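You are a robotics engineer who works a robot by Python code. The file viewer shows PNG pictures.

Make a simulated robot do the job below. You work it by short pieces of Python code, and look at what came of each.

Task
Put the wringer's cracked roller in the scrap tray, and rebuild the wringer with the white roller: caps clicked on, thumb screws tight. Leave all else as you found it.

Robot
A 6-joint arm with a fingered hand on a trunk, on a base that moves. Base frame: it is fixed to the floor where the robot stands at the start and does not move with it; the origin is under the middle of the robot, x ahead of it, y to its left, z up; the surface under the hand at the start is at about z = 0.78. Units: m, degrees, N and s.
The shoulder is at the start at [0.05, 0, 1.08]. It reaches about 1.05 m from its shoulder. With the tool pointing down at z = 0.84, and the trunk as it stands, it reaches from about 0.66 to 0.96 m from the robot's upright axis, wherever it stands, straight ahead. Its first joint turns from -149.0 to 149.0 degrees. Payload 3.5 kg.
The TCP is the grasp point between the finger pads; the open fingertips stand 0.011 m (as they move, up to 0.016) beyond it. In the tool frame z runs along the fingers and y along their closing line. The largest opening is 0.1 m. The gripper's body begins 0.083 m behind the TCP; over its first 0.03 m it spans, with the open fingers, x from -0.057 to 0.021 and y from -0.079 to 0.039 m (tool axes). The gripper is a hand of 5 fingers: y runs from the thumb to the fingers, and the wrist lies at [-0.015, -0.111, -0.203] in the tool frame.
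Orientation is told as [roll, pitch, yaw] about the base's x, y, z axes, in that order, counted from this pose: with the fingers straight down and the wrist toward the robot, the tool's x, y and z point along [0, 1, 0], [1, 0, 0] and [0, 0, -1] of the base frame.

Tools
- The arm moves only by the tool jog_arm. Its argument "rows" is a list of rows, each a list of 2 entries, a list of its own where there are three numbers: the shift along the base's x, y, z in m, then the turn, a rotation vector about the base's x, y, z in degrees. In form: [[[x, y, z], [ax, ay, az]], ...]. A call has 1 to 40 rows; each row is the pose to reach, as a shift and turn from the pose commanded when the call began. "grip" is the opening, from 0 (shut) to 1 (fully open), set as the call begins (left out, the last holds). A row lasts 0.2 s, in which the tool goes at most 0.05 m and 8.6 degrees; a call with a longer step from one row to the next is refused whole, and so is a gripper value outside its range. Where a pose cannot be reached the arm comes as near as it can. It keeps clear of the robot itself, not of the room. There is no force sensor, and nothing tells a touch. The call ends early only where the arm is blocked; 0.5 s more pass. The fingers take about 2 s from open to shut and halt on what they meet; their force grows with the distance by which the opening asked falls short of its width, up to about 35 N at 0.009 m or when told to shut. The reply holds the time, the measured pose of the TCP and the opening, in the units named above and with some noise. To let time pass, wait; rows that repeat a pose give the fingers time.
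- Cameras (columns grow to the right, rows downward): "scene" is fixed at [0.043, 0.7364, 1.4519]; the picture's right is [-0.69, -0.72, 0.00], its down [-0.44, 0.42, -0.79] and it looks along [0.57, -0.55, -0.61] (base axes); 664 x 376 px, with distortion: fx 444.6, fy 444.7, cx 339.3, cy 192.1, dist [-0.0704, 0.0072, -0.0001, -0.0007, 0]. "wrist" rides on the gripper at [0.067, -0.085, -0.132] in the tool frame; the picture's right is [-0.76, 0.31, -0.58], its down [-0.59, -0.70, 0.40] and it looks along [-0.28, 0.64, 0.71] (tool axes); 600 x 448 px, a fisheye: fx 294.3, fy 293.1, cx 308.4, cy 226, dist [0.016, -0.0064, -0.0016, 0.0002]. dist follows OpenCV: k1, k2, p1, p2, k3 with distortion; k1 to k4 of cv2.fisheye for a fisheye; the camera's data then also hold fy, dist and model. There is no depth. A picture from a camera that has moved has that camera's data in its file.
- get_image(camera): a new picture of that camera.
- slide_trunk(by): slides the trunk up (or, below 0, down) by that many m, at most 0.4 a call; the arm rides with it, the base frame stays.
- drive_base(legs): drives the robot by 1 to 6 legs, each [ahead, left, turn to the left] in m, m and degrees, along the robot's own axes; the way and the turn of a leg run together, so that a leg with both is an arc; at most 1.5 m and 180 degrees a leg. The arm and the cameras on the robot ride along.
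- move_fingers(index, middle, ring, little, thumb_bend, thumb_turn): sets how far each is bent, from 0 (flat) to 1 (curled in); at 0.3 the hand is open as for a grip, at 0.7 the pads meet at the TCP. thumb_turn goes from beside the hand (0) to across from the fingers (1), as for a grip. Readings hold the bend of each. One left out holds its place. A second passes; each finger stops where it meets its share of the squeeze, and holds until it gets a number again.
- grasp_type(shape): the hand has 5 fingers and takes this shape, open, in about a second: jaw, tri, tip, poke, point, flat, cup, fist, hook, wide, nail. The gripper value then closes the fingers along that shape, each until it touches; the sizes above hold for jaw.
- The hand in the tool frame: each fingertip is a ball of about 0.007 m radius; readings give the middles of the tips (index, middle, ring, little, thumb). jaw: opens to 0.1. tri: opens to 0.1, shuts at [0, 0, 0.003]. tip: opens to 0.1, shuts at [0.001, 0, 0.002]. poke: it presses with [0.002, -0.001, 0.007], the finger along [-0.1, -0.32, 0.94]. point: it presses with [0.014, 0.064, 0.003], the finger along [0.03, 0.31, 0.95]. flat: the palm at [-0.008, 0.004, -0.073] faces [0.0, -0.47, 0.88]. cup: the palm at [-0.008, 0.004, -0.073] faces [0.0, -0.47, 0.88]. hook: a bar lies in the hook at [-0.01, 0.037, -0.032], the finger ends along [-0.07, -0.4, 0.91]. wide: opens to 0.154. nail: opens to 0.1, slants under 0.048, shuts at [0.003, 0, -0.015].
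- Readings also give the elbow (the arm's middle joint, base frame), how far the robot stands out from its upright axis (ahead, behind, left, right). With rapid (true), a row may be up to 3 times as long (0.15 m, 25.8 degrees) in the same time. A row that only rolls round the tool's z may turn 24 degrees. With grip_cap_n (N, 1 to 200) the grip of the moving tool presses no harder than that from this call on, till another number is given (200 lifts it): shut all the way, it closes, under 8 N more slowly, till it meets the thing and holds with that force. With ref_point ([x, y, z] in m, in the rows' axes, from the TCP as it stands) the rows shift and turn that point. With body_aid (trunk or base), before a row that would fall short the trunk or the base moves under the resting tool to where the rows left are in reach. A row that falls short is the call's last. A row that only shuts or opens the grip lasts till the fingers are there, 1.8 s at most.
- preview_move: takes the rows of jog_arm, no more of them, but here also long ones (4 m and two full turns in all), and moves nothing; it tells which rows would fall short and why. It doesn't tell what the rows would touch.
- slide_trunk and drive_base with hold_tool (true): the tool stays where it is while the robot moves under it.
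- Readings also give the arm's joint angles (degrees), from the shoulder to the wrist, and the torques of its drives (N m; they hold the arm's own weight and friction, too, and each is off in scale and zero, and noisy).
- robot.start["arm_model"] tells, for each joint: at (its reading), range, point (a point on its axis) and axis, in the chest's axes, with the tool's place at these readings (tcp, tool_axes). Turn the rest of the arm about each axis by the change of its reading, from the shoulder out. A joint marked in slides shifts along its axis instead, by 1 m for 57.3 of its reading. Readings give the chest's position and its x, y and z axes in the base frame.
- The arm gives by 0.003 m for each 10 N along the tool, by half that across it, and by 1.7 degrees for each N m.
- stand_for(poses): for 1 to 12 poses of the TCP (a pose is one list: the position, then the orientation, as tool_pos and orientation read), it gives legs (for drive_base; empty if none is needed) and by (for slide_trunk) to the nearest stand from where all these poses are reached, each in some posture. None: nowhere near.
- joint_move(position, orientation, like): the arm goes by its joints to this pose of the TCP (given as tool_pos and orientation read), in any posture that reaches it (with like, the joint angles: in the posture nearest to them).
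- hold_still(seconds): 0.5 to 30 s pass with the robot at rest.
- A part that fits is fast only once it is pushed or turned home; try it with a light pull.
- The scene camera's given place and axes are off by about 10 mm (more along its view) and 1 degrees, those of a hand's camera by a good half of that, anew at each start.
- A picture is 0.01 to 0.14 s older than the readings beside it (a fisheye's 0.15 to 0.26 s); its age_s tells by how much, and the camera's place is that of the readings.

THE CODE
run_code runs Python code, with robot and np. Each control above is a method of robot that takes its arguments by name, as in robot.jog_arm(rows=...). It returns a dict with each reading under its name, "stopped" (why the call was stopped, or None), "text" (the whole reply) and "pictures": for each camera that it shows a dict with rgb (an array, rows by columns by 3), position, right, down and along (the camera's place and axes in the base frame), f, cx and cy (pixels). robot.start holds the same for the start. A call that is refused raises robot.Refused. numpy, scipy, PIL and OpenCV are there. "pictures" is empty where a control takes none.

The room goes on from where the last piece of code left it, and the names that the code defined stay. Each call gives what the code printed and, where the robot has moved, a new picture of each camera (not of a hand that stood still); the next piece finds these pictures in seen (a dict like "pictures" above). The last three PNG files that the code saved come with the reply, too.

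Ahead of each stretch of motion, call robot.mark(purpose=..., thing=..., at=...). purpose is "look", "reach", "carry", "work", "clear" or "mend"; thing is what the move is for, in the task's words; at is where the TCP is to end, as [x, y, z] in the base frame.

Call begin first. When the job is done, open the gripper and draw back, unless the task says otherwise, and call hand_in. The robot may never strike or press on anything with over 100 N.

Request:
begin()

```text
The code runs in /workdir/runs/start0.
clock: 0.0
tool_pos: [0.7442, 0.015, 1.0746]
orientation: [0.0, 0.0, 0.1]
finger_gap: 0.1001
shape: jaw
bend: [0.3, 0.3, 0.3, 0.3, 0.3, 0.98]
fingertips: [[0.0055, 0.0556, 0.0002], [-0.0109, 0.0564, 0.0041], [-0.029, 0.0568, 0.0], [-0.0427, 0.0537, -0.0215], [0.0, -0.0577, 0.0033]]
joint angles: [0.1, 108.9, 0.0, 7.7, 0.1, -71.9, -0.1]
joint torques: [0.35, 12.28, 0.89, 10.94, 0.13, 0.65, 0.17]
elbow: [0.5365, 0.0, 1.2464]
trunk travel left (down, up): [-0.575, 0.135]
robot x, y, heading: [-0.0001, 0.003, 0.0]
stands out: [0.815, 0.31, 0.31, 0.31]
chest position: [0.0011, 0.0001, 1.0791]
chest axes: [[1.0, 0.0, -0.0008], [0.0, 1.0, -0.0007], [0.0008, 0.0007, 1.0]]
at 0 s; pictures: scene, wrist
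```

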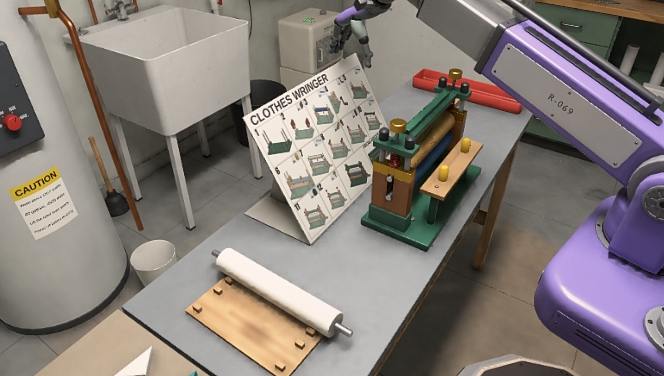

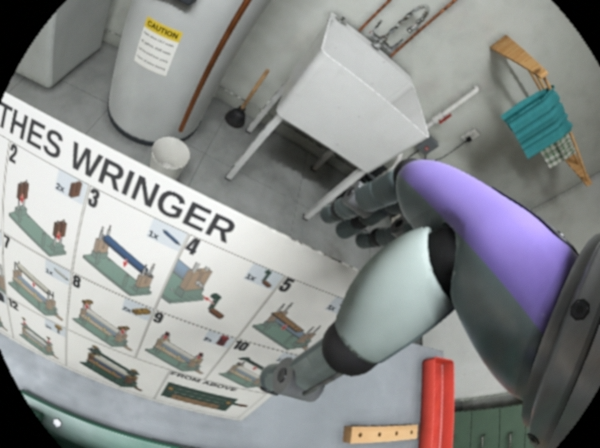

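```python
import numpy as np, cv2
from PIL import Image
print(robot.start.keys())
for k,v in robot.start.items():
    if k!='pictures': print(k, v)
for c,p in robot.start['pictures'].items():
    print(c, {k:v for k,v in p.items() if k!='rgb'})
def save(img,name,box=None,s=1):
    if box is not None:
        img=img[box[1]:box[3],box[0]:box[2]]
    im=cv2.resize(np.ascontiguousarray(img),None,fx=s,fy=s,interpolation=cv2.INTER_CUBIC)
    Image.fromarray(im).save(name)
S=robot.start['pictures']['scene']['rgb']; W=robot.start['pictures']['wrist']['rgb']
save(S,'a.png',(340,50,540,260),5)
save(S,'b.png',(230,40,400,255),5)
save(W,'c.png',(0,90,360,448),3)
```

```text
dict_keys(['stopped', 'text', 'clock', 'tool_pos', 'orientation', 'finger_gap', 'shape', 'bend', 'fingertips', 'joint angles', 'joint torques', 'elbow', 'trunk travel left (down, up)', 'robot x, y, heading', 'stands out', 'chest position', 'chest axes', 'pictures', 'arm_model'])
stopped None
text clock: 0.0
tool_pos: [0.7442, 0.015, 1.0746]
orientation: [0.0, 0.0, 0.1]
finger_gap: 0.1001
shape: jaw
bend: [0.3, 0.3, 0.3, 0.3, 0.3, 0.98]
fingertips: [[0.0055, 0.0556, 0.0002], [-0.0109, 0.0564, 0.0041], [-0.029, 0.0568, 0.0], [-0.0427, 0.0537, -0.0215], [0.0, -0.0577, 0.0033]]
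joint angles: [0.1, 108.9, 0.0, 7.7, 0.1, -71.9, -0.1]
joint torques: [0.35, 12.28, 0.89, 10.94, 0.13, 0.65, 0.17]
elbow: [0.5365, 0.0, 1.2464]
trunk travel left (down, up): [-0.575, 0.135]
robot x, y, heading: [-0.0001, 0.003, 0.0]
stands out: [0.815, 0.31, 0.31, 0.31]
chest position: [0.0011, 0.0001, 1.0791]
chest axes: [[1.0, 0.0, -0.0008], [0.0, 1.0, -0.0007], [0.0008, 0.0007, 1.0]]
clock 0.0
tool_pos [0.7442, 0.015, 1.0746]
orientation [0.0, 0.0, 0.1]
finger_gap 0.1001
shape jaw
bend [0.3, 0.3, 0.3, 0.3, 0.3, 0.98]
fingertips [[0.0055, 0.0556, 0.0002], [-0.0109, 0.0564, 0.0041], [-0.029, 0.0568, 0.0], [-0.0427, 0.0537, -0.0215], [0.0, -0.0577, 0.0033]]
joint angles [0.1, 108.9, 0.0, 7.7, 0.1, -71.9, -0.1]
joint torques [0.35, 12.28, 0.89, 10.94, 0.13, 0.65, 0.17]
elbow [0.5365, 0.0, 1.2464]
trunk travel left (down, up) [-0.575, 0.135]
robot x, y, heading [-0.0001, 0.003, 0.0]
stands out [0.815, 0.31, 0.31, 0.31]
chest position [0.0011, 0.0001, 1.0791]
chest axes [[1.0, 0.0, -0.0008], [0.0, 1.0, -0.0007], [0.0008, 0.0007, 1.0]]
arm_model {'at': [0.14, 108.91, 0.0, 7.72, 0.09, -71.91, -0.14], 'range': [[-147.0, 147.0], [38.0, 138.0], [0.0, 0.0], [0.0, 19.0], [-164.0, 164.0], [-115.0, 115.0], [-172.0, 172.0]], 'point': [[0.0492, -0.0006, -0.1296], [0.0491, -0.0007, 0.0004], [0.3896, -0.0016, 0.1173], [0.5359, -0.002, 0.1676], [0.5359, -0.002, 0.1676], [0.6305, -0.0023, 0.2001], [0.6697, -0.0022, 0.1482]], 'axis': [[0.0008, 0.0007, -1.0], [-0.0024, -1.0, -0.0007], [0.0, 0.0, 0.0], [0.9458, -0.0025, 0.3249], [0.9458, -0.0025, 0.3249], [-0.002, -1.0, -0.0021], [0.6025, 0.0005, -0.7982]], 'slides': [False, False, False, True, False, False, False], 'tcp': [0.7419, 0.0128, -0.0028], 'tool_axes': [[0.0001, 1.0, 0.0006], [1.0, -0.0001, 0.0008], [0.0008, 0.0006, -1.0]]}
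scene {'position': array([0.043 , 0.7364, 1.4519]), 'right': array([-0.6891, -0.7247,  0.    ]), 'down': array([-0.442 ,  0.4203, -0.7925]), 'along': array([ 0.5743, -0.5461, -0.6099]), 'f': 444.6, 'cx': 339.3, 'cy': 192.1, 'fy': 444.7, 'dist': array([-0.0704,  0.0072, -0.0001, -0.0007,  0.    ]), 'model': 'radial', 'age_s': 0.089}
wrist {'position': array([0.6585, 0.0802, 1.2082]), 'right': array([ 0.3069, -0.7564,  0.5776]), 'down': array([-0.7021, -0.5897, -0.3991]), 'along': array([ 0.6426, -0.2831, -0.712 ]), 'f': 294.3, 'cx': 308.4, 'cy': 226.0, 'fy': 293.1, 'dist': array([ 0.016 , -0.0064, -0.0016,  0.0002]), 'model': 'fisheye', 'age_s': 0.204}
at 0 s; pictures: a.png, b.png, c.png
```

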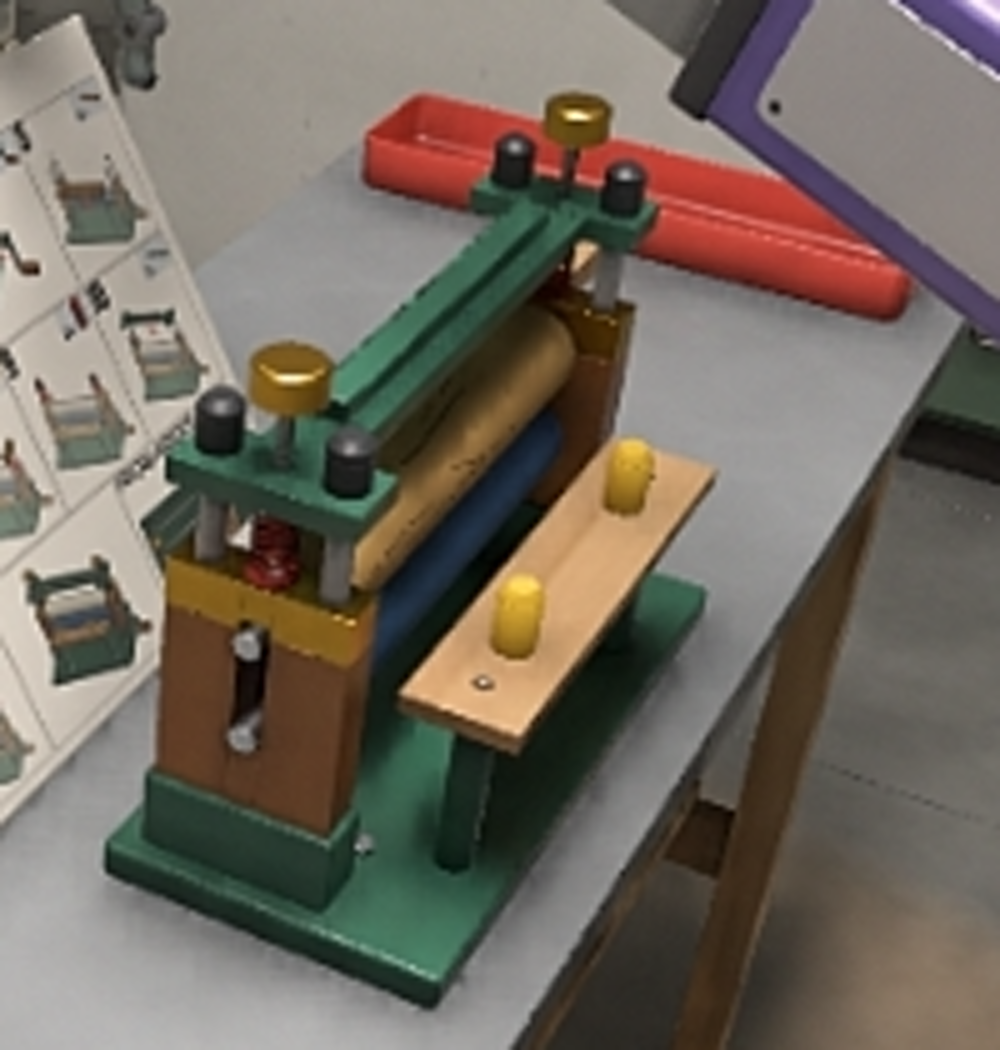

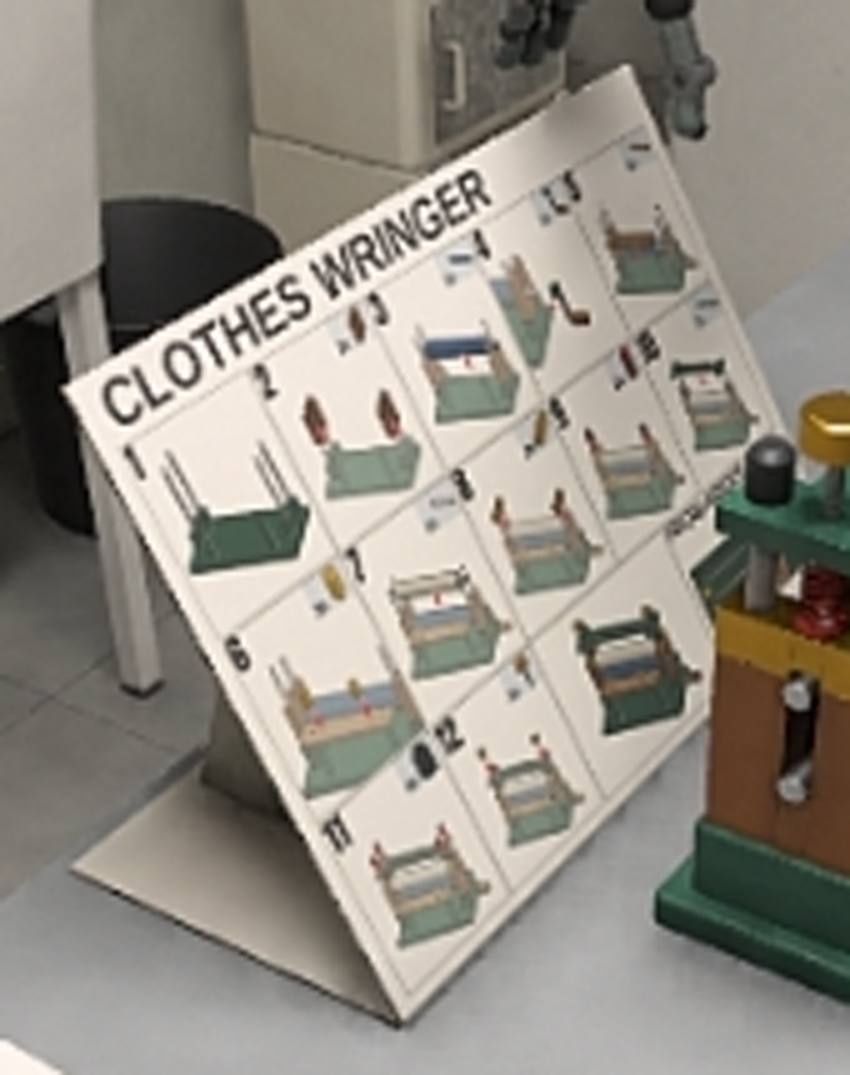

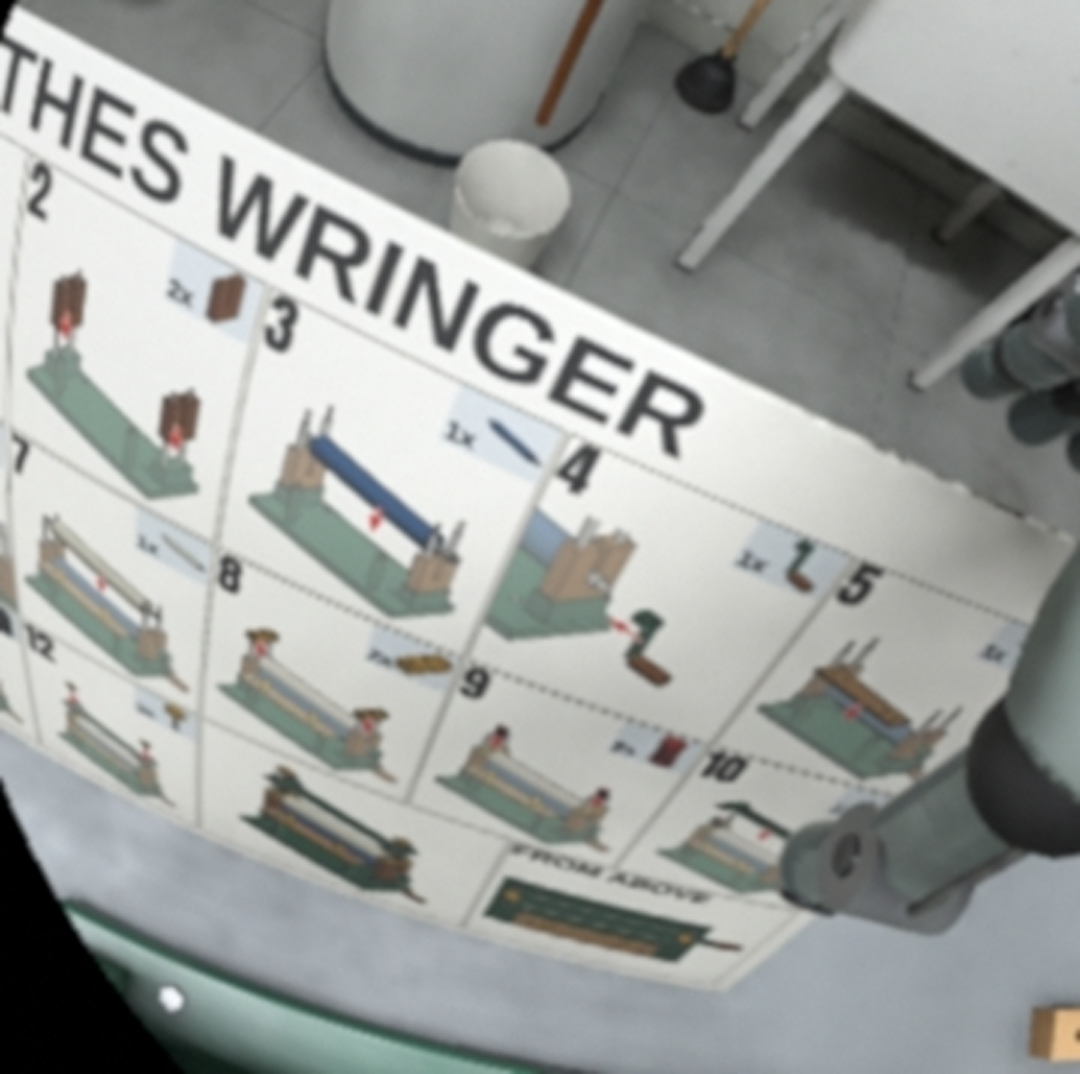

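```python
def grab(cam,n=6):
    ims=[]
    for i in range(n):
        r=robot.get_image(camera=cam)
        p=r['pictures'][cam] if 'pictures' in r else r
        ims.append(p['rgb'].astype(np.float32))
    p=dict(p); p['rgb']=np.clip(np.mean(ims,0),0,255).astype(np.uint8); p['rgbf']=np.mean(ims,0)
    return p
r=robot.get_image(camera='scene'); print(r.keys(), r.get('text'))
P0=grab('scene',8); W0=grab('wrist',8)
save(P0['rgb'],'a.png',None,2.4)
save(P0['rgb'],'b.png',(170,230,370,376),6)
save(W0['rgb'],'c.png',None,2.4)
```

```text
dict_keys(['stopped', 'text', 'taken', 'pictures']) taken
at 0 s; pictures: a.png, b.png, c.png
```

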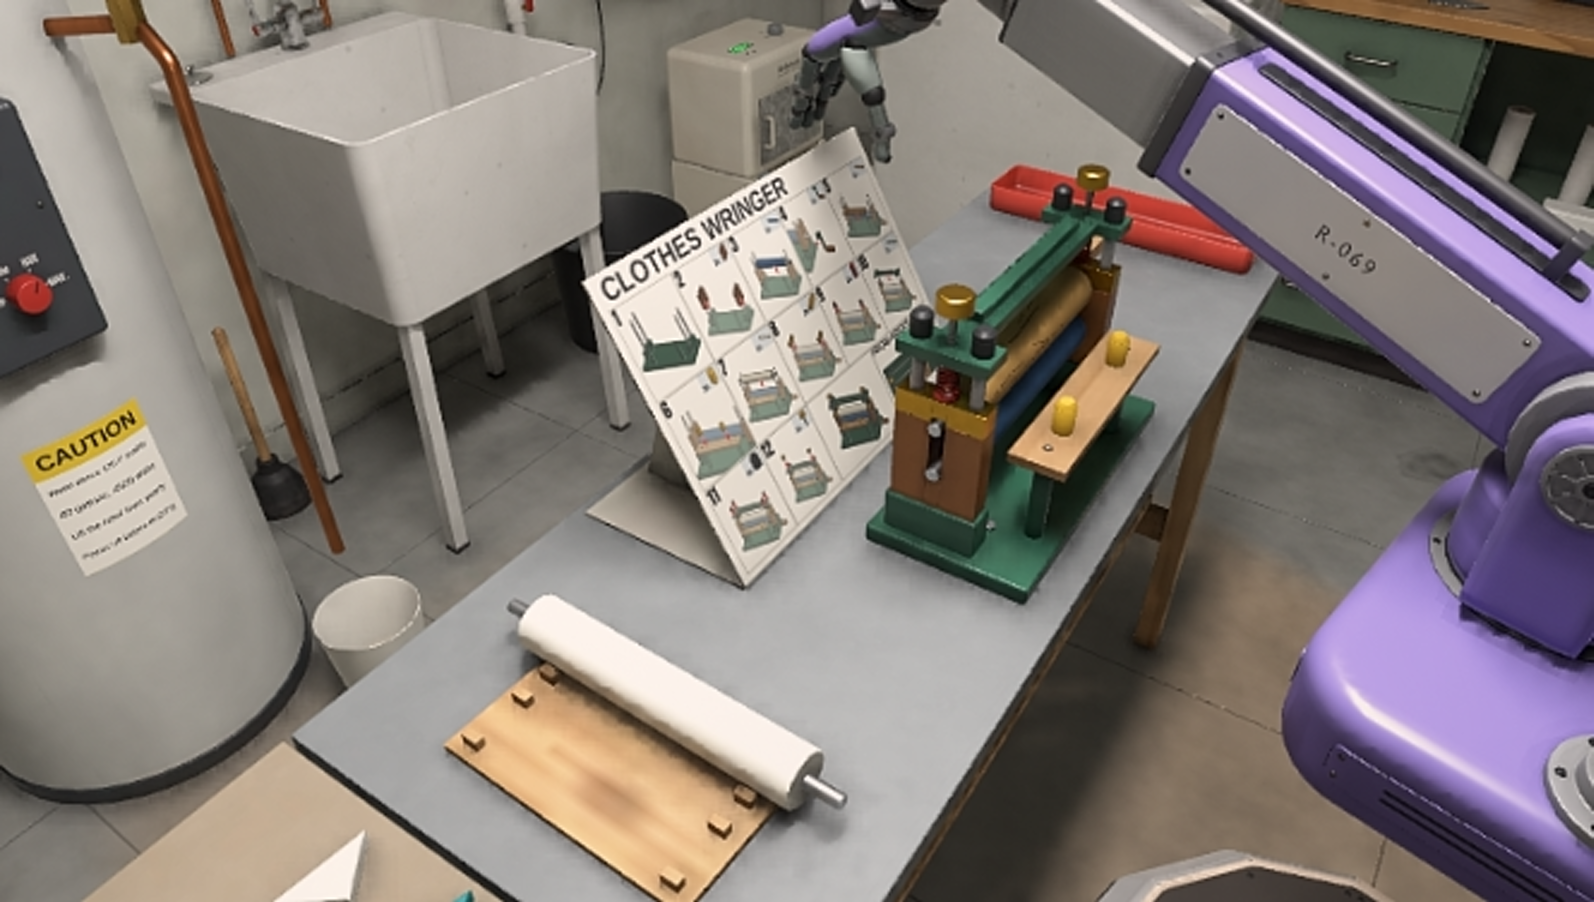

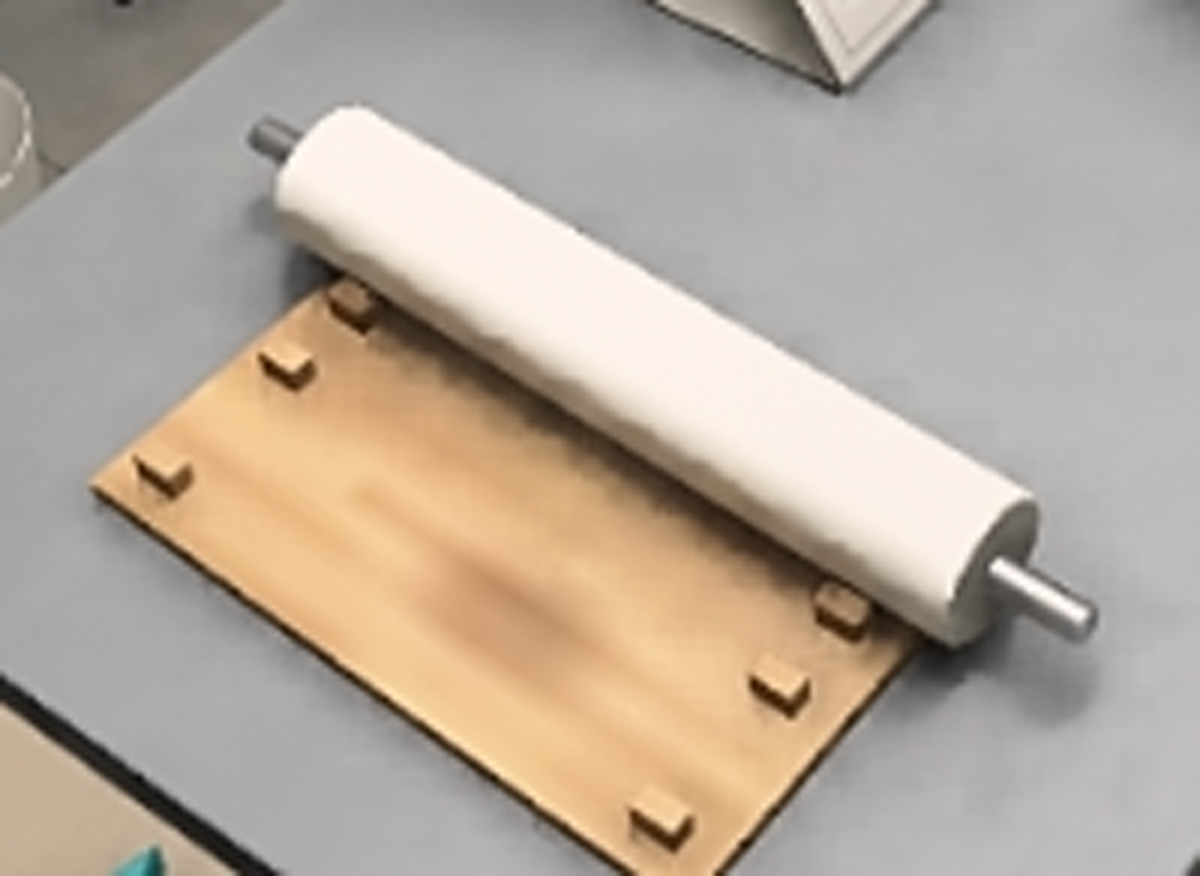

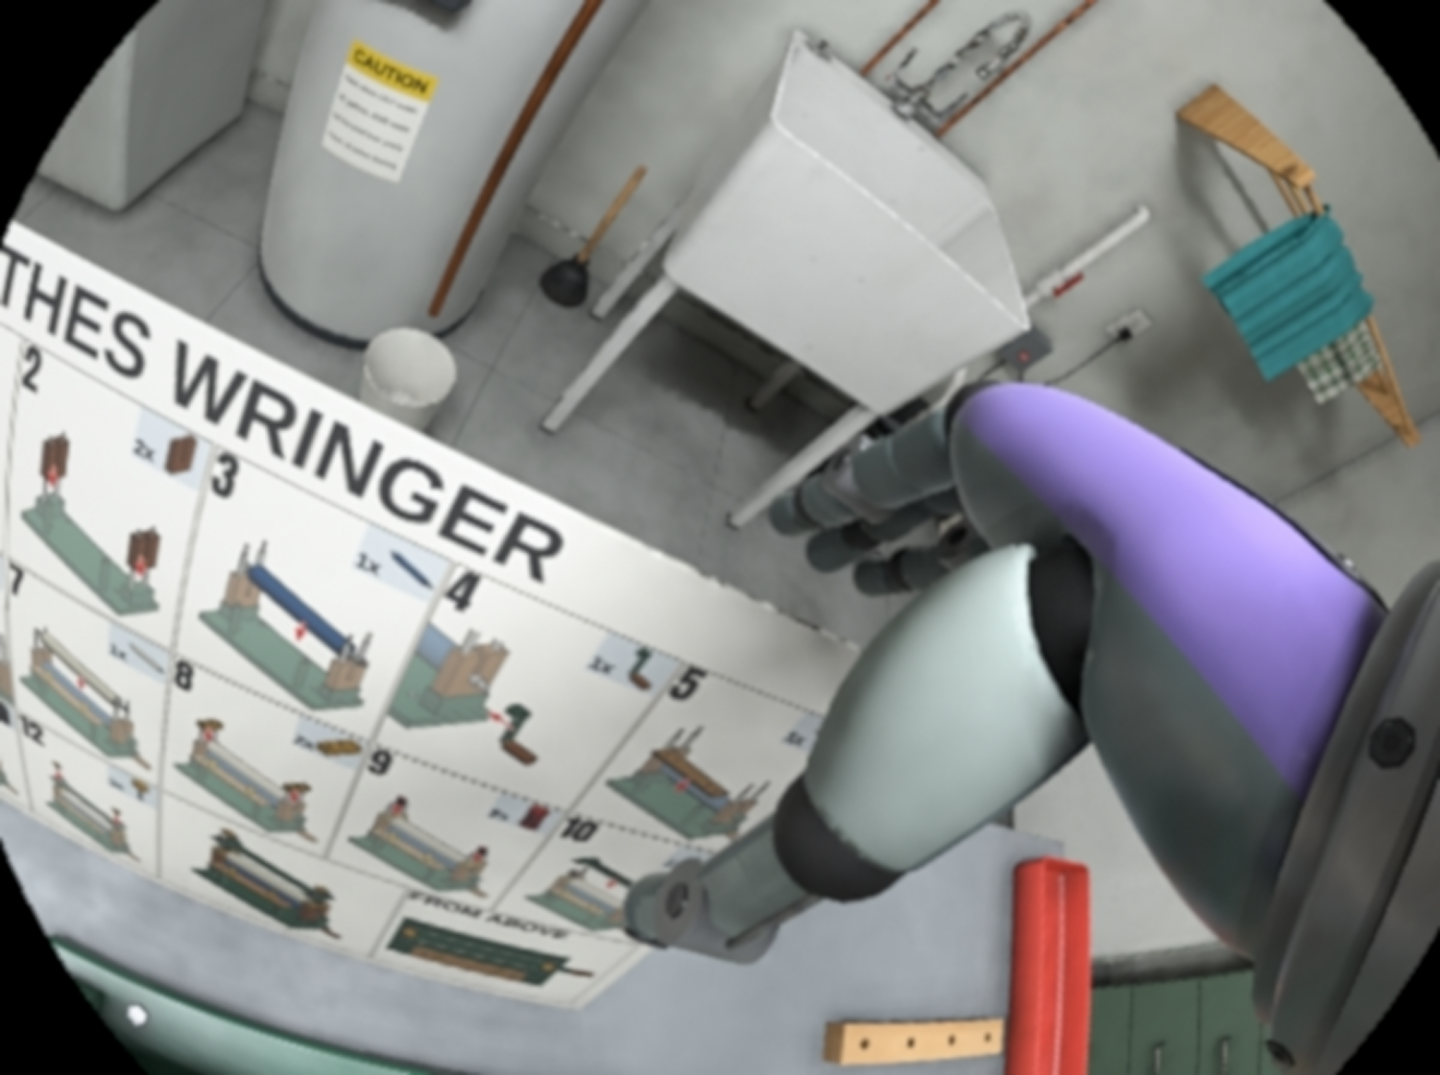

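```python
from scipy.spatial.transform import Rotation as Rot
from scipy.optimize import least_squares
def camR(p): return np.array([p['right'],p['down'],p['along']]).T
def ray(p,uv):
    uv=np.array(uv,float).reshape(-1,1,2)
    K=np.array([[p['f'],0,p['cx']],[0,p['fy'],p['cy']],[0,0,1]])
    if p['model']=='fisheye':
        x=(uv[:,0,0]-p['cx'])/p['f']; y=(uv[:,0,1]-p['cy'])/p['fy']
        td=np.hypot(x,y); t=td.copy(); k=p['dist']
        for i in range(20): t=td/(1+k[0]*t**2+k[1]*t**4+k[2]*t**6+k[3]*t**8)
        s=np.sin(t)/np.maximum(td,1e-9)
        d=np.stack([x*s,y*s,np.cos(t)],1)
    else:
        n=cv2.undistortPoints(uv,K,np.array(p['dist'],float)).reshape(-1,2)
        d=np.c_[n,np.ones(len(n))]; d/=np.linalg.norm(d,axis=1)[:,None]
    d=d@camR(p).T
    return d[0] if len(d)==1 else d
def proj(p,X):
    X=np.array(X,float); one=X.ndim==1; X=X.reshape(-1,3)
    c=(X-p['position'])@camR(p); k=p['dist']
    if p['model']=='fisheye':
        r=np.hypot(c[:,0],c[:,1]); t=np.arctan2(r,c[:,2])
        td=t*(1+k[0]*t**2+k[1]*t**4+k[2]*t**6+k[3]*t**8)
        x=c[:,0]/np.maximum(r,1e-9)*td; y=c[:,1]/np.maximum(r,1e-9)*td
    else:
        a=c[:,0]/c[:,2]; b=c[:,1]/c[:,2]; r2=a*a+b*b
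        f=1+k[0]*r2+k[1]*r2**2+k[4]*r2**3
        x=a*f+2*k[2]*a*b+k[3]*(r2+2*a*a); y=b*f+k[2]*(r2+2*b*b)+2*k[3]*a*b
    o=np.c_[x*p['f']+p['cx'],y*p['fy']+p['cy']]
    return o[0] if one else o
def onz(p,uv,z):
    d=ray(p,uv); o=np.array(p['position'])
    if d.ndim==1: return o+d*(z-o[2])/d[2]
    return o+d*((z-o[2])/d[:,2])[:,None]
def tri(obs):
    A=np.zeros((3,3)); b=np.zeros(3)
    for p,uv in obs:
        d=ray(p,uv); M=np.eye(3)-np.outer(d,d); A+=M; b+=M@p['position']
    X=np.linalg.solve(A,b)
    return X,[np.round(proj(p,X)-np.array(uv),1) for p,uv in obs]
np.set_printoptions(precision=4,suppress=True,linewidth=160)
def sp(x,y,s=2.4,o=(0,0)): return ((x+.5)/s-.5+o[0],(y+.5)/s-.5+o[1])
for n,uv in dict(tabFL=(296,740),tabNR=(1278,272),tabN=(893,895),tabF=(1005,180),baseFL=(867,538),baseNL=(1023,603),baseNR=(1153,412),signL=(745,587),signBack=(587,513),
   rackFL=(445,750),rackN=(700,902),rackN2=(778,810),trayF=(992,207),trayN=(1248,272)).items():
    print(n,onz(P0,sp(*uv),0.78))
for n,uv in dict(stripA=(826,1025),stripB=(826,1060),h1=(864,1044),h2=(911,1042),h3=(951,1040),h4=(987,1038),tray=(1015,865),tray2=(1088,865),signR=(580,1005),tabc=(1062,843)).items():
    print(n,onz(W0,sp(*uv),0.78),onz(W0,sp(*uv),0.80))
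print('roller',onz(P0,sp(255,135,6,(170,230)),0.81),onz(P0,sp(1088,622,6,(170,230)),0.81))
print(tri([(P0,sp(588,283)),(P0,sp(588,283.1))]) if 0 else '')
for z in (0.95,0.98,1.0,1.02):
    print(z,onz(P0,sp(290,362,5,(340,50)),z),onz(P0,sp(578,106,5,(340,50)),z))
```

```text
tabFL [0.6967 0.6756 0.78  ]
tabNR [ 0.5471 -0.6194  0.78  ]
tabN [0.2883 0.4297 0.78  ]
tabF [ 0.9994 -0.5899  0.78  ]
baseFL [0.5562 0.1806 0.78  ]
baseNL [0.4006 0.1426 0.78  ]
baseNR [ 0.483  -0.1989  0.78  ]
signL [0.5855 0.3072 0.78  ]
signBack [0.7694 0.3523 0.78  ]
rackFL [0.6081 0.593  0.78  ]
rackN [0.3748 0.5283 0.78  ]
rackN2 [0.3927 0.4411 0.78  ]
trayF [ 0.9484 -0.4935  0.78  ]
trayN [ 0.5757 -0.588   0.78  ]
stripA [ 0.7098 -0.3111  0.78  ] [ 0.7074 -0.2929  0.8   ]
stripB [ 0.6827 -0.3219  0.78  ] [ 0.6815 -0.3031  0.8   ]
h1 [ 0.704  -0.3568  0.78  ] [ 0.7019 -0.3364  0.8   ]
h2 [ 0.717  -0.4117  0.78  ] [ 0.7143 -0.3887  0.8   ]
h3 [ 0.7289 -0.465   0.78  ] [ 0.7256 -0.4395  0.8   ]
h4 [ 0.7404 -0.5195  0.78  ] [ 0.7366 -0.4915  0.8   ]
tray [ 0.9248 -0.5133  0.78  ] [ 0.9124 -0.4856  0.8   ]
tray2 [ 0.9779 -0.6681  0.78  ] [ 0.963  -0.6331  0.8   ]
signR [ 0.6625 -0.1153  0.78  ] [ 0.6623 -0.1062  0.8   ]
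tabc [ 0.9832 -0.6017  0.78  ] [ 0.968  -0.5698  0.8   ]
roller [0.6806 0.4856 0.81  ] [0.3514 0.4161 0.81  ]

0.95 [0.6163 0.0032 0.95  ] [ 0.7027 -0.3571  0.95  ]
0.98 [0.582 0.047 0.98 ] [ 0.6632 -0.2918  0.98  ]
1.0 [0.5592 0.0762 1.    ] [ 0.637  -0.2482  1.    ]
1.02 [0.5363 0.1055 1.02  ] [ 0.6107 -0.2046  1.02  ]
at 0 s; pictures: none, as the robot has not moved
```

```python
AM=robot.start['arm_model']
R0=np.array([[0,1,0],[1,0,0],[0,0,-1.]]).T
def Rori(o): return Rot.from_euler('xyz',o,degrees=True).as_matrix()@R0
def oriR(R): return Rot.from_matrix(R@R0.T).as_euler('xyz',degrees=True)
def fk(q,chest_p,chest_R):
    p=np.array(AM['tcp']); R=np.array(AM['tool_axes']).T
    for i in range(6,-1,-1):
        d=q[i]-AM['at'][i]; a=np.array(AM['axis'][i]); 
        if np.linalg.norm(a)<.5: continue
        a=a/np.linalg.norm(a)
        if AM['slides'][i]: p=p+a*d/57.3
        else:
            Q=Rot.from_rotvec(a*np.radians(d)).as_matrix(); c=np.array(AM['point'][i])
            p=c+Q@(p-c); R=Q@R
    return chest_p+chest_R@p, chest_R@R
def ik(p,R,chest_p,head=0,q0=None):
    cR=Rot.from_euler('z',head,degrees=True).as_matrix()
    idx=[0,1,3,4,5,6]
    q0=np.array(AM['at'] if q0 is None else q0,float)
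    def f(x):
        q=q0.copy(); q[idx]=x
        a,B=fk(q,np.array(chest_p),cR)
        return np.r_[(a-p),0.2*Rot.from_matrix(B@R.T).as_rotvec()]
    s=least_squares(f,q0[idx]); q=q0.copy(); q[idx]=s.x
    rg=np.array(AM['range']); ok=np.all((q>=rg[:,0]-1e-6)&(q<=rg[:,1]+1e-6)) and s.cost<1e-7
    return q,ok
TH=13.6
U=np.array([np.cos(np.radians(TH)),np.sin(np.radians(TH)),0]); V=np.array([-U[1],U[0],0]); Z=np.array([0,0,1.])
chest=[-0.11,-0.18,1.21]
for nm,p,yaws in [('scrL',[0.53,0.115,1.02],range(-120,160,30)),('scrR',[0.60,-0.19,1.02],range(-120,160,30)),('roller',[0.516,0.451,0.81],[103.6,-76.4]),('tray',[0.76,-0.54,0.82],[103.6,-76.4]),('strip',[0.72,-0.42,0.85],[13.6,-76.4,103.6]),('mid',[0.565,-0.04,0.93],[13.6])]:
    for y in yaws:
        q,ok=ik(np.array(p),Rori([0,0,y]),chest,TH); print(nm,y,np.round(q,0),ok)
```

```text
scrL -120 [ -18.   91.    0.   15.  -20. -123.  145.] False
scrL -90 [ -21.   91.    0.   13.  -32. -111.  118.] True
scrL -60 [-22.  91.   0.   9. -37. -94.  94.] True
scrL -30 [-20.  91.   0.   6. -34. -76.  68.] True
scrL 0 [-16.  91.   0.   4. -20. -60.  34.] True
scrL 30 [-10.  91.   0.   4.   5. -55.  -8.] True
scrL 60 [ -5.  91.   0.   6.  26. -64. -48.] True
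scrL 90 [ -2.  91.   0.   9.  36. -81. -77.] True
scrL 120 [  -3.   91.    0.   12.   36.  -99. -100.] True
scrL 150 [  -6.   91.    0.   15.   30. -114. -124.] True
scrR -120 [   7.   91.    0.   13.  -31. -112.  120.] True
scrR -90 [  6.  91.   0.  10. -37. -96.  96.] True
scrR -60 [  7.  91.   0.   7. -35. -77.  70.] True
scrR -30 [ 11.  91.   0.   5. -22. -61.  38.] True
scrR 0 [ 17.  91.   0.   4.   3. -54.  -5.] True
scrR 30 [ 22.  91.   0.   6.  25. -63. -45.] True
scrR 60 [ 25.  91.   0.   9.  35. -80. -74.] True
scrR 90 [ 25.  91.   0.  12.  37. -97. -98.] True
scrR 120 [  22.   91.    0.   15.   31. -113. -122.] True
scrR 150 [  18.   91.    0.   17.   18. -124. -149.] False
roller 103.6 [-26.  76.   0.  20.  37. -63. -77.] False
roller -76.4 [ -40.   78.    0.   25.  -28. -102.  130.] False
tray 103.6 [  42.   79.    0.   30.   27. -104. -132.] False
tray -76.4 [ 32.  77.   0.  21. -36. -61.  71.] False
strip 13.6 [ 37.  78.   0.  16.  28. -50. -50.] True
strip -76.4 [ 25.  78.   0.  17. -37. -66.  77.] True
strip 103.6 [  37.   80.    0.   25.   29. -103. -126.] False
mid 13.6 [  4.  82.   0.   3.   3. -45.  -6.] True
at 0 s; pictures: none, as the robot has not moved
```

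```python
LOG=[]
def st(r,full=False):
    global last
    last=r
    print('t',r['clock'],'pos',r['tool_pos'],'ori',r['orientation'],'gap',r['finger_gap'],'q',r['joint angles'],'stopped',r['stopped'])
    if full: print(r['text'])
robot.mark(purpose='reach',thing='left thumb screw',at=[0.53,0.115,1.10])
r=robot.slide_trunk(by=0.13); st(r)
W1=grab('wrist',4); W1['r']=r
r=robot.drive_base(legs=[[-0.13,-0.17,13.6]]); st(r,True)
W2=grab('wrist',4); W2['r']=r
save(W1['rgb'],'a.png',None,2.4)
save(W2['rgb'],'b.png',None,2.4)
```

```text
t 2.2 pos [0.7436, 0.0147, 1.2048] ori [-0.1, 0.0, 0.1] gap 0.1001 q [0.1, 108.8, 0.0, 7.7, 0.0, -71.9, -0.1] stopped None
t 3.9 pos [0.6123, 0.0036, 1.205] ori [-0.2, 0.0, 13.4] gap 0.1001 q [0.1, 108.8, 0.0, 7.7, 0.0, -71.9, -0.1] stopped None
clock: 3.9
tool_pos: [0.6123, 0.0036, 1.205]
orientation: [-0.2, 0.0, 13.4]
finger_gap: 0.1001
shape: jaw
bend: [0.3, 0.3, 0.3, 0.3, 0.3, 0.98]
fingertips: [[0.0055, 0.0556, 0.0002], [-0.0109, 0.0564, 0.0041], [-0.029, 0.0568, 0.0], [-0.0427, 0.0537, -0.0215], [0.0, -0.0577, 0.0033]]
joint angles: [0.1, 108.8, 0.0, 7.7, 0.0, -71.9, -0.1]
joint torques: [0.26, 11.76, 0.37, 11.19, 0.13, 0.58, 0.1]
elbow: [0.4131, -0.0619, 1.3781]
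trunk travel left (down, up): [-0.706, 0.004]
robot x, y, heading: [-0.1095, -0.182, 13.5]
stands out: [0.816, 0.345, 0.31, 0.314]
chest position: [-0.108, -0.1831, 1.2107]
chest axes: [[0.9729, 0.2311, -0.0012], [-0.2311, 0.9729, -0.0011], [0.0009, 0.0014, 1.0]]
at 4 s; pictures: scene, wrist, a.png, b.png
```

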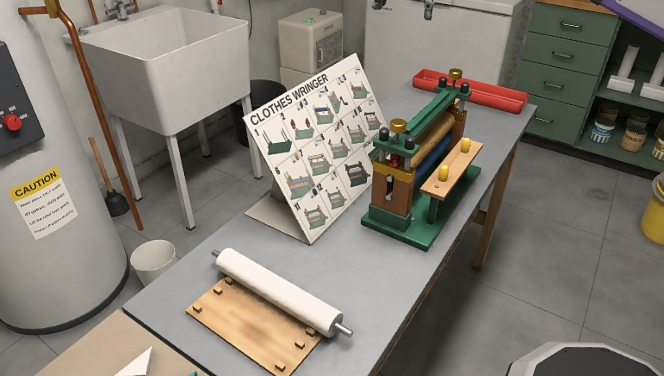

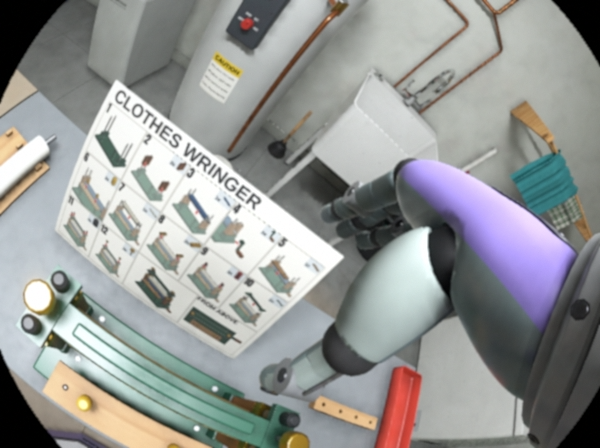

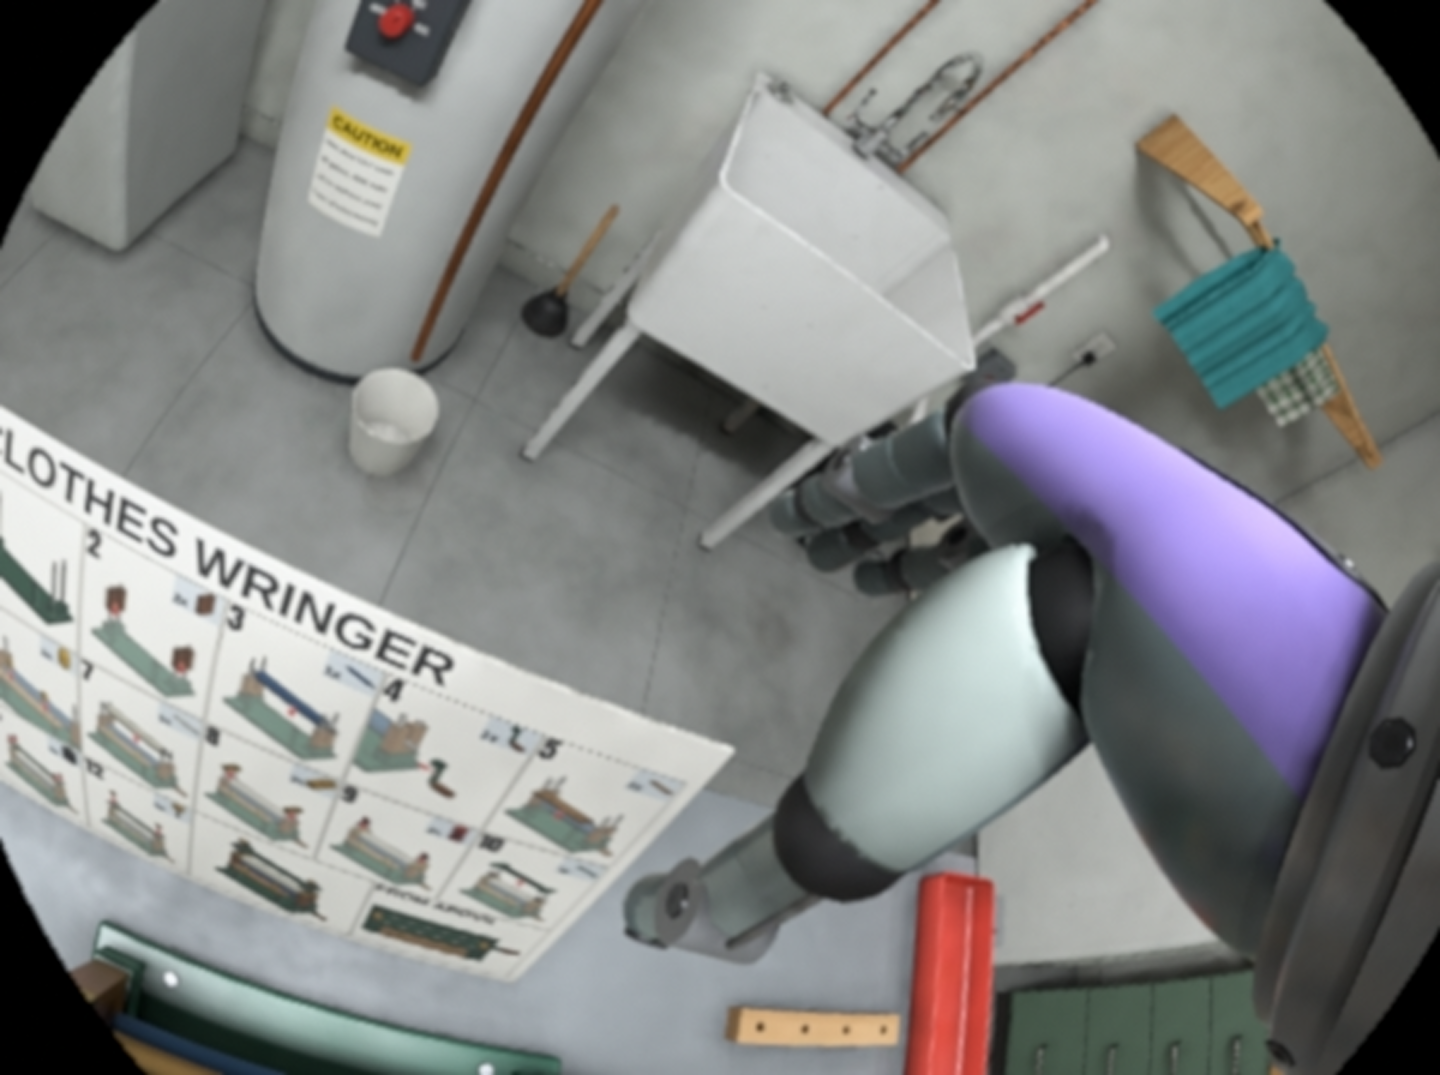

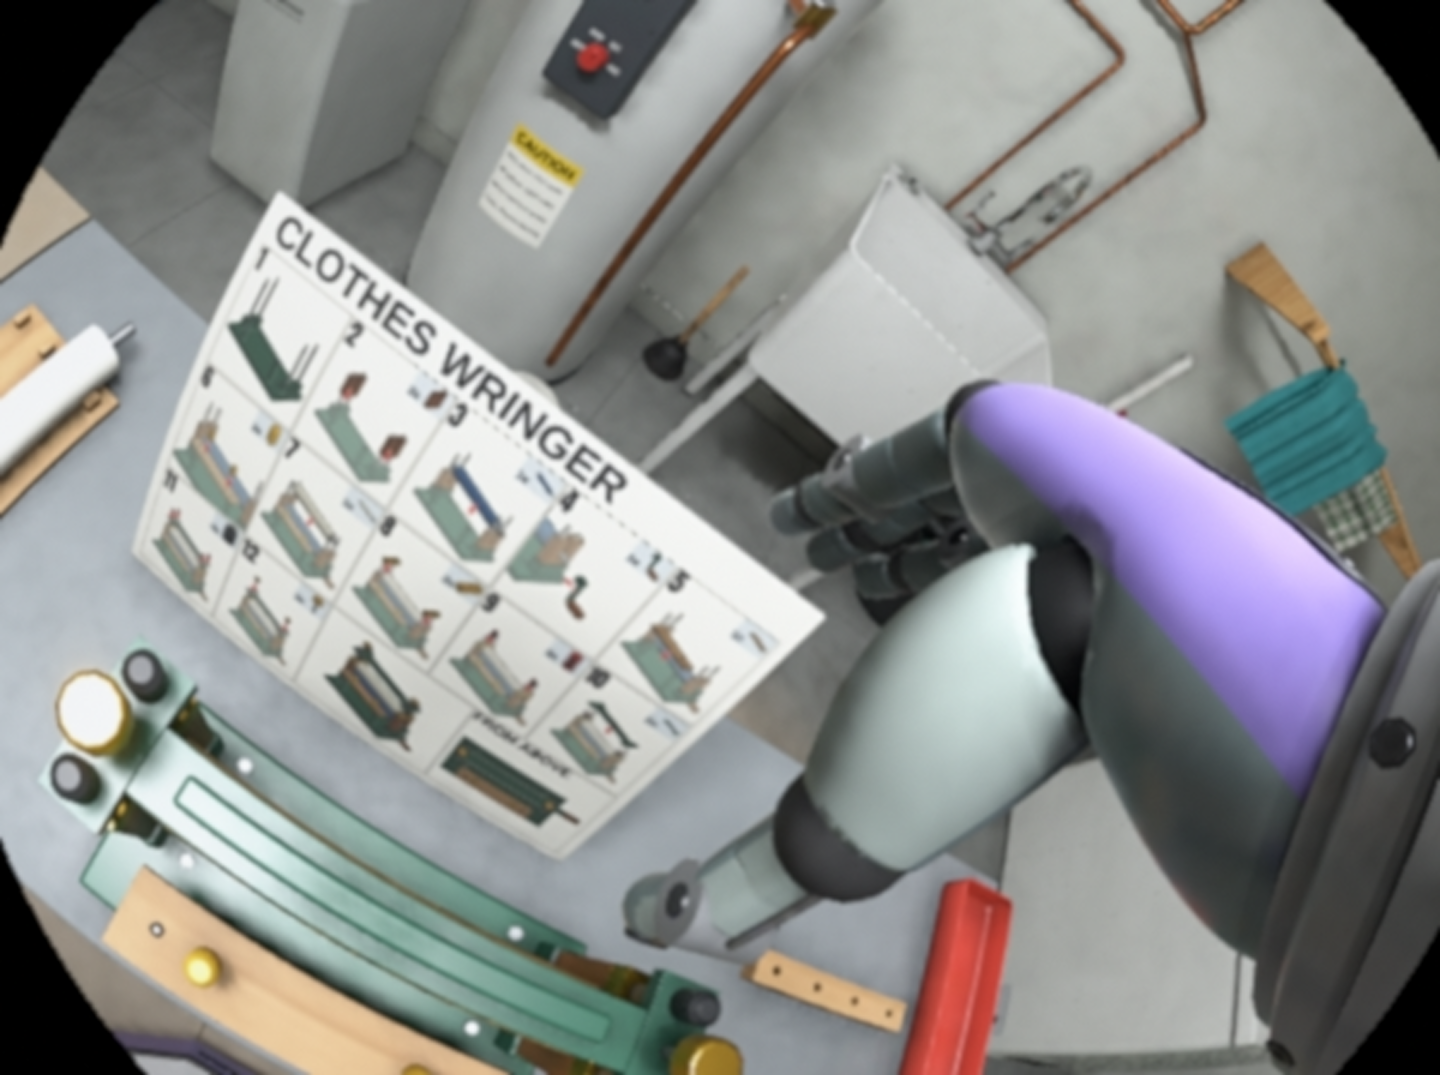

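```python
def grab(cam,n=5):
    ims=[];ps=[]
    for i in range(n):
        p=robot.get_image(camera=cam)['pictures'][cam]
        ims.append(p['rgb'].astype(np.float32)); ps.append(p)
    p=dict(p); p['rgbf']=np.mean(ims,0); p['rgb']=np.clip(p['rgbf']+.5,0,255).astype(np.uint8)
    p['all']=np.array([np.r_[q['position'],q['right'],q['down'],q['along']] for q in ps])
    m=p['all'].mean(0); p['position']=m[:3]
    Rm=Rot.from_matrix(m[3:].reshape(3,3).T).as_matrix(); p['right'],p['down'],p['along']=Rm.T
    return p
w=grab('wrist',10); print(w['all'].std(0), w['all'].mean(0)); w['r']=W2['r']; W2=w
P1=grab('scene',12)
def saveg(img,name,box,s,step=10,gam=1.0):
    im=np.ascontiguousarray(img[box[1]:box[3],box[0]:box[2]]).astype(np.float32)
    im=255*(np.clip(im,0,255)/255)**gam
    im=np.clip(cv2.resize(im,None,fx=s,fy=s,interpolation=cv2.INTER_CUBIC),0,255).astype(np.uint8)
    if step:
        for x in range((box[0]//step+1)*step,box[2],step):
            X=int((x-box[0]+.5)*s); cv2.line(im,(X,0),(X,8),(255,255,0),1); cv2.putText(im,str(x),(X-12,20),0,0.38,(255,255,0),1)
        for y in range((box[1]//step+1)*step,box[3],step):
            Y=int((y-box[1]+.5)*s); cv2.line(im,(0,Y),(8,Y),(255,255,0),1); cv2.putText(im,str(y),(10,Y+4),0,0.38,(255,255,0),1)
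    if name: Image.fromarray(im).save(name)
    return im
saveg(P1['rgbf'],'a.png',(360,110,450,230),10,gam=0.75)
saveg(P1['rgbf'],'b.png',(410,60,500,150),11,gam=0.75)
saveg(W2['rgbf'],'c.png',(0,250,130,410),7)
```

```text
[0. 0. 0. 0. 0. 0. 0. 0. 0. 0. 0. 0.] [ 0.5145  0.0493  1.3369  0.4738 -0.665   0.5774 -0.5488 -0.7357 -0.3971  0.6888 -0.1288 -0.7134]
at 4 s; pictures: a.png, b.png, c.png
```

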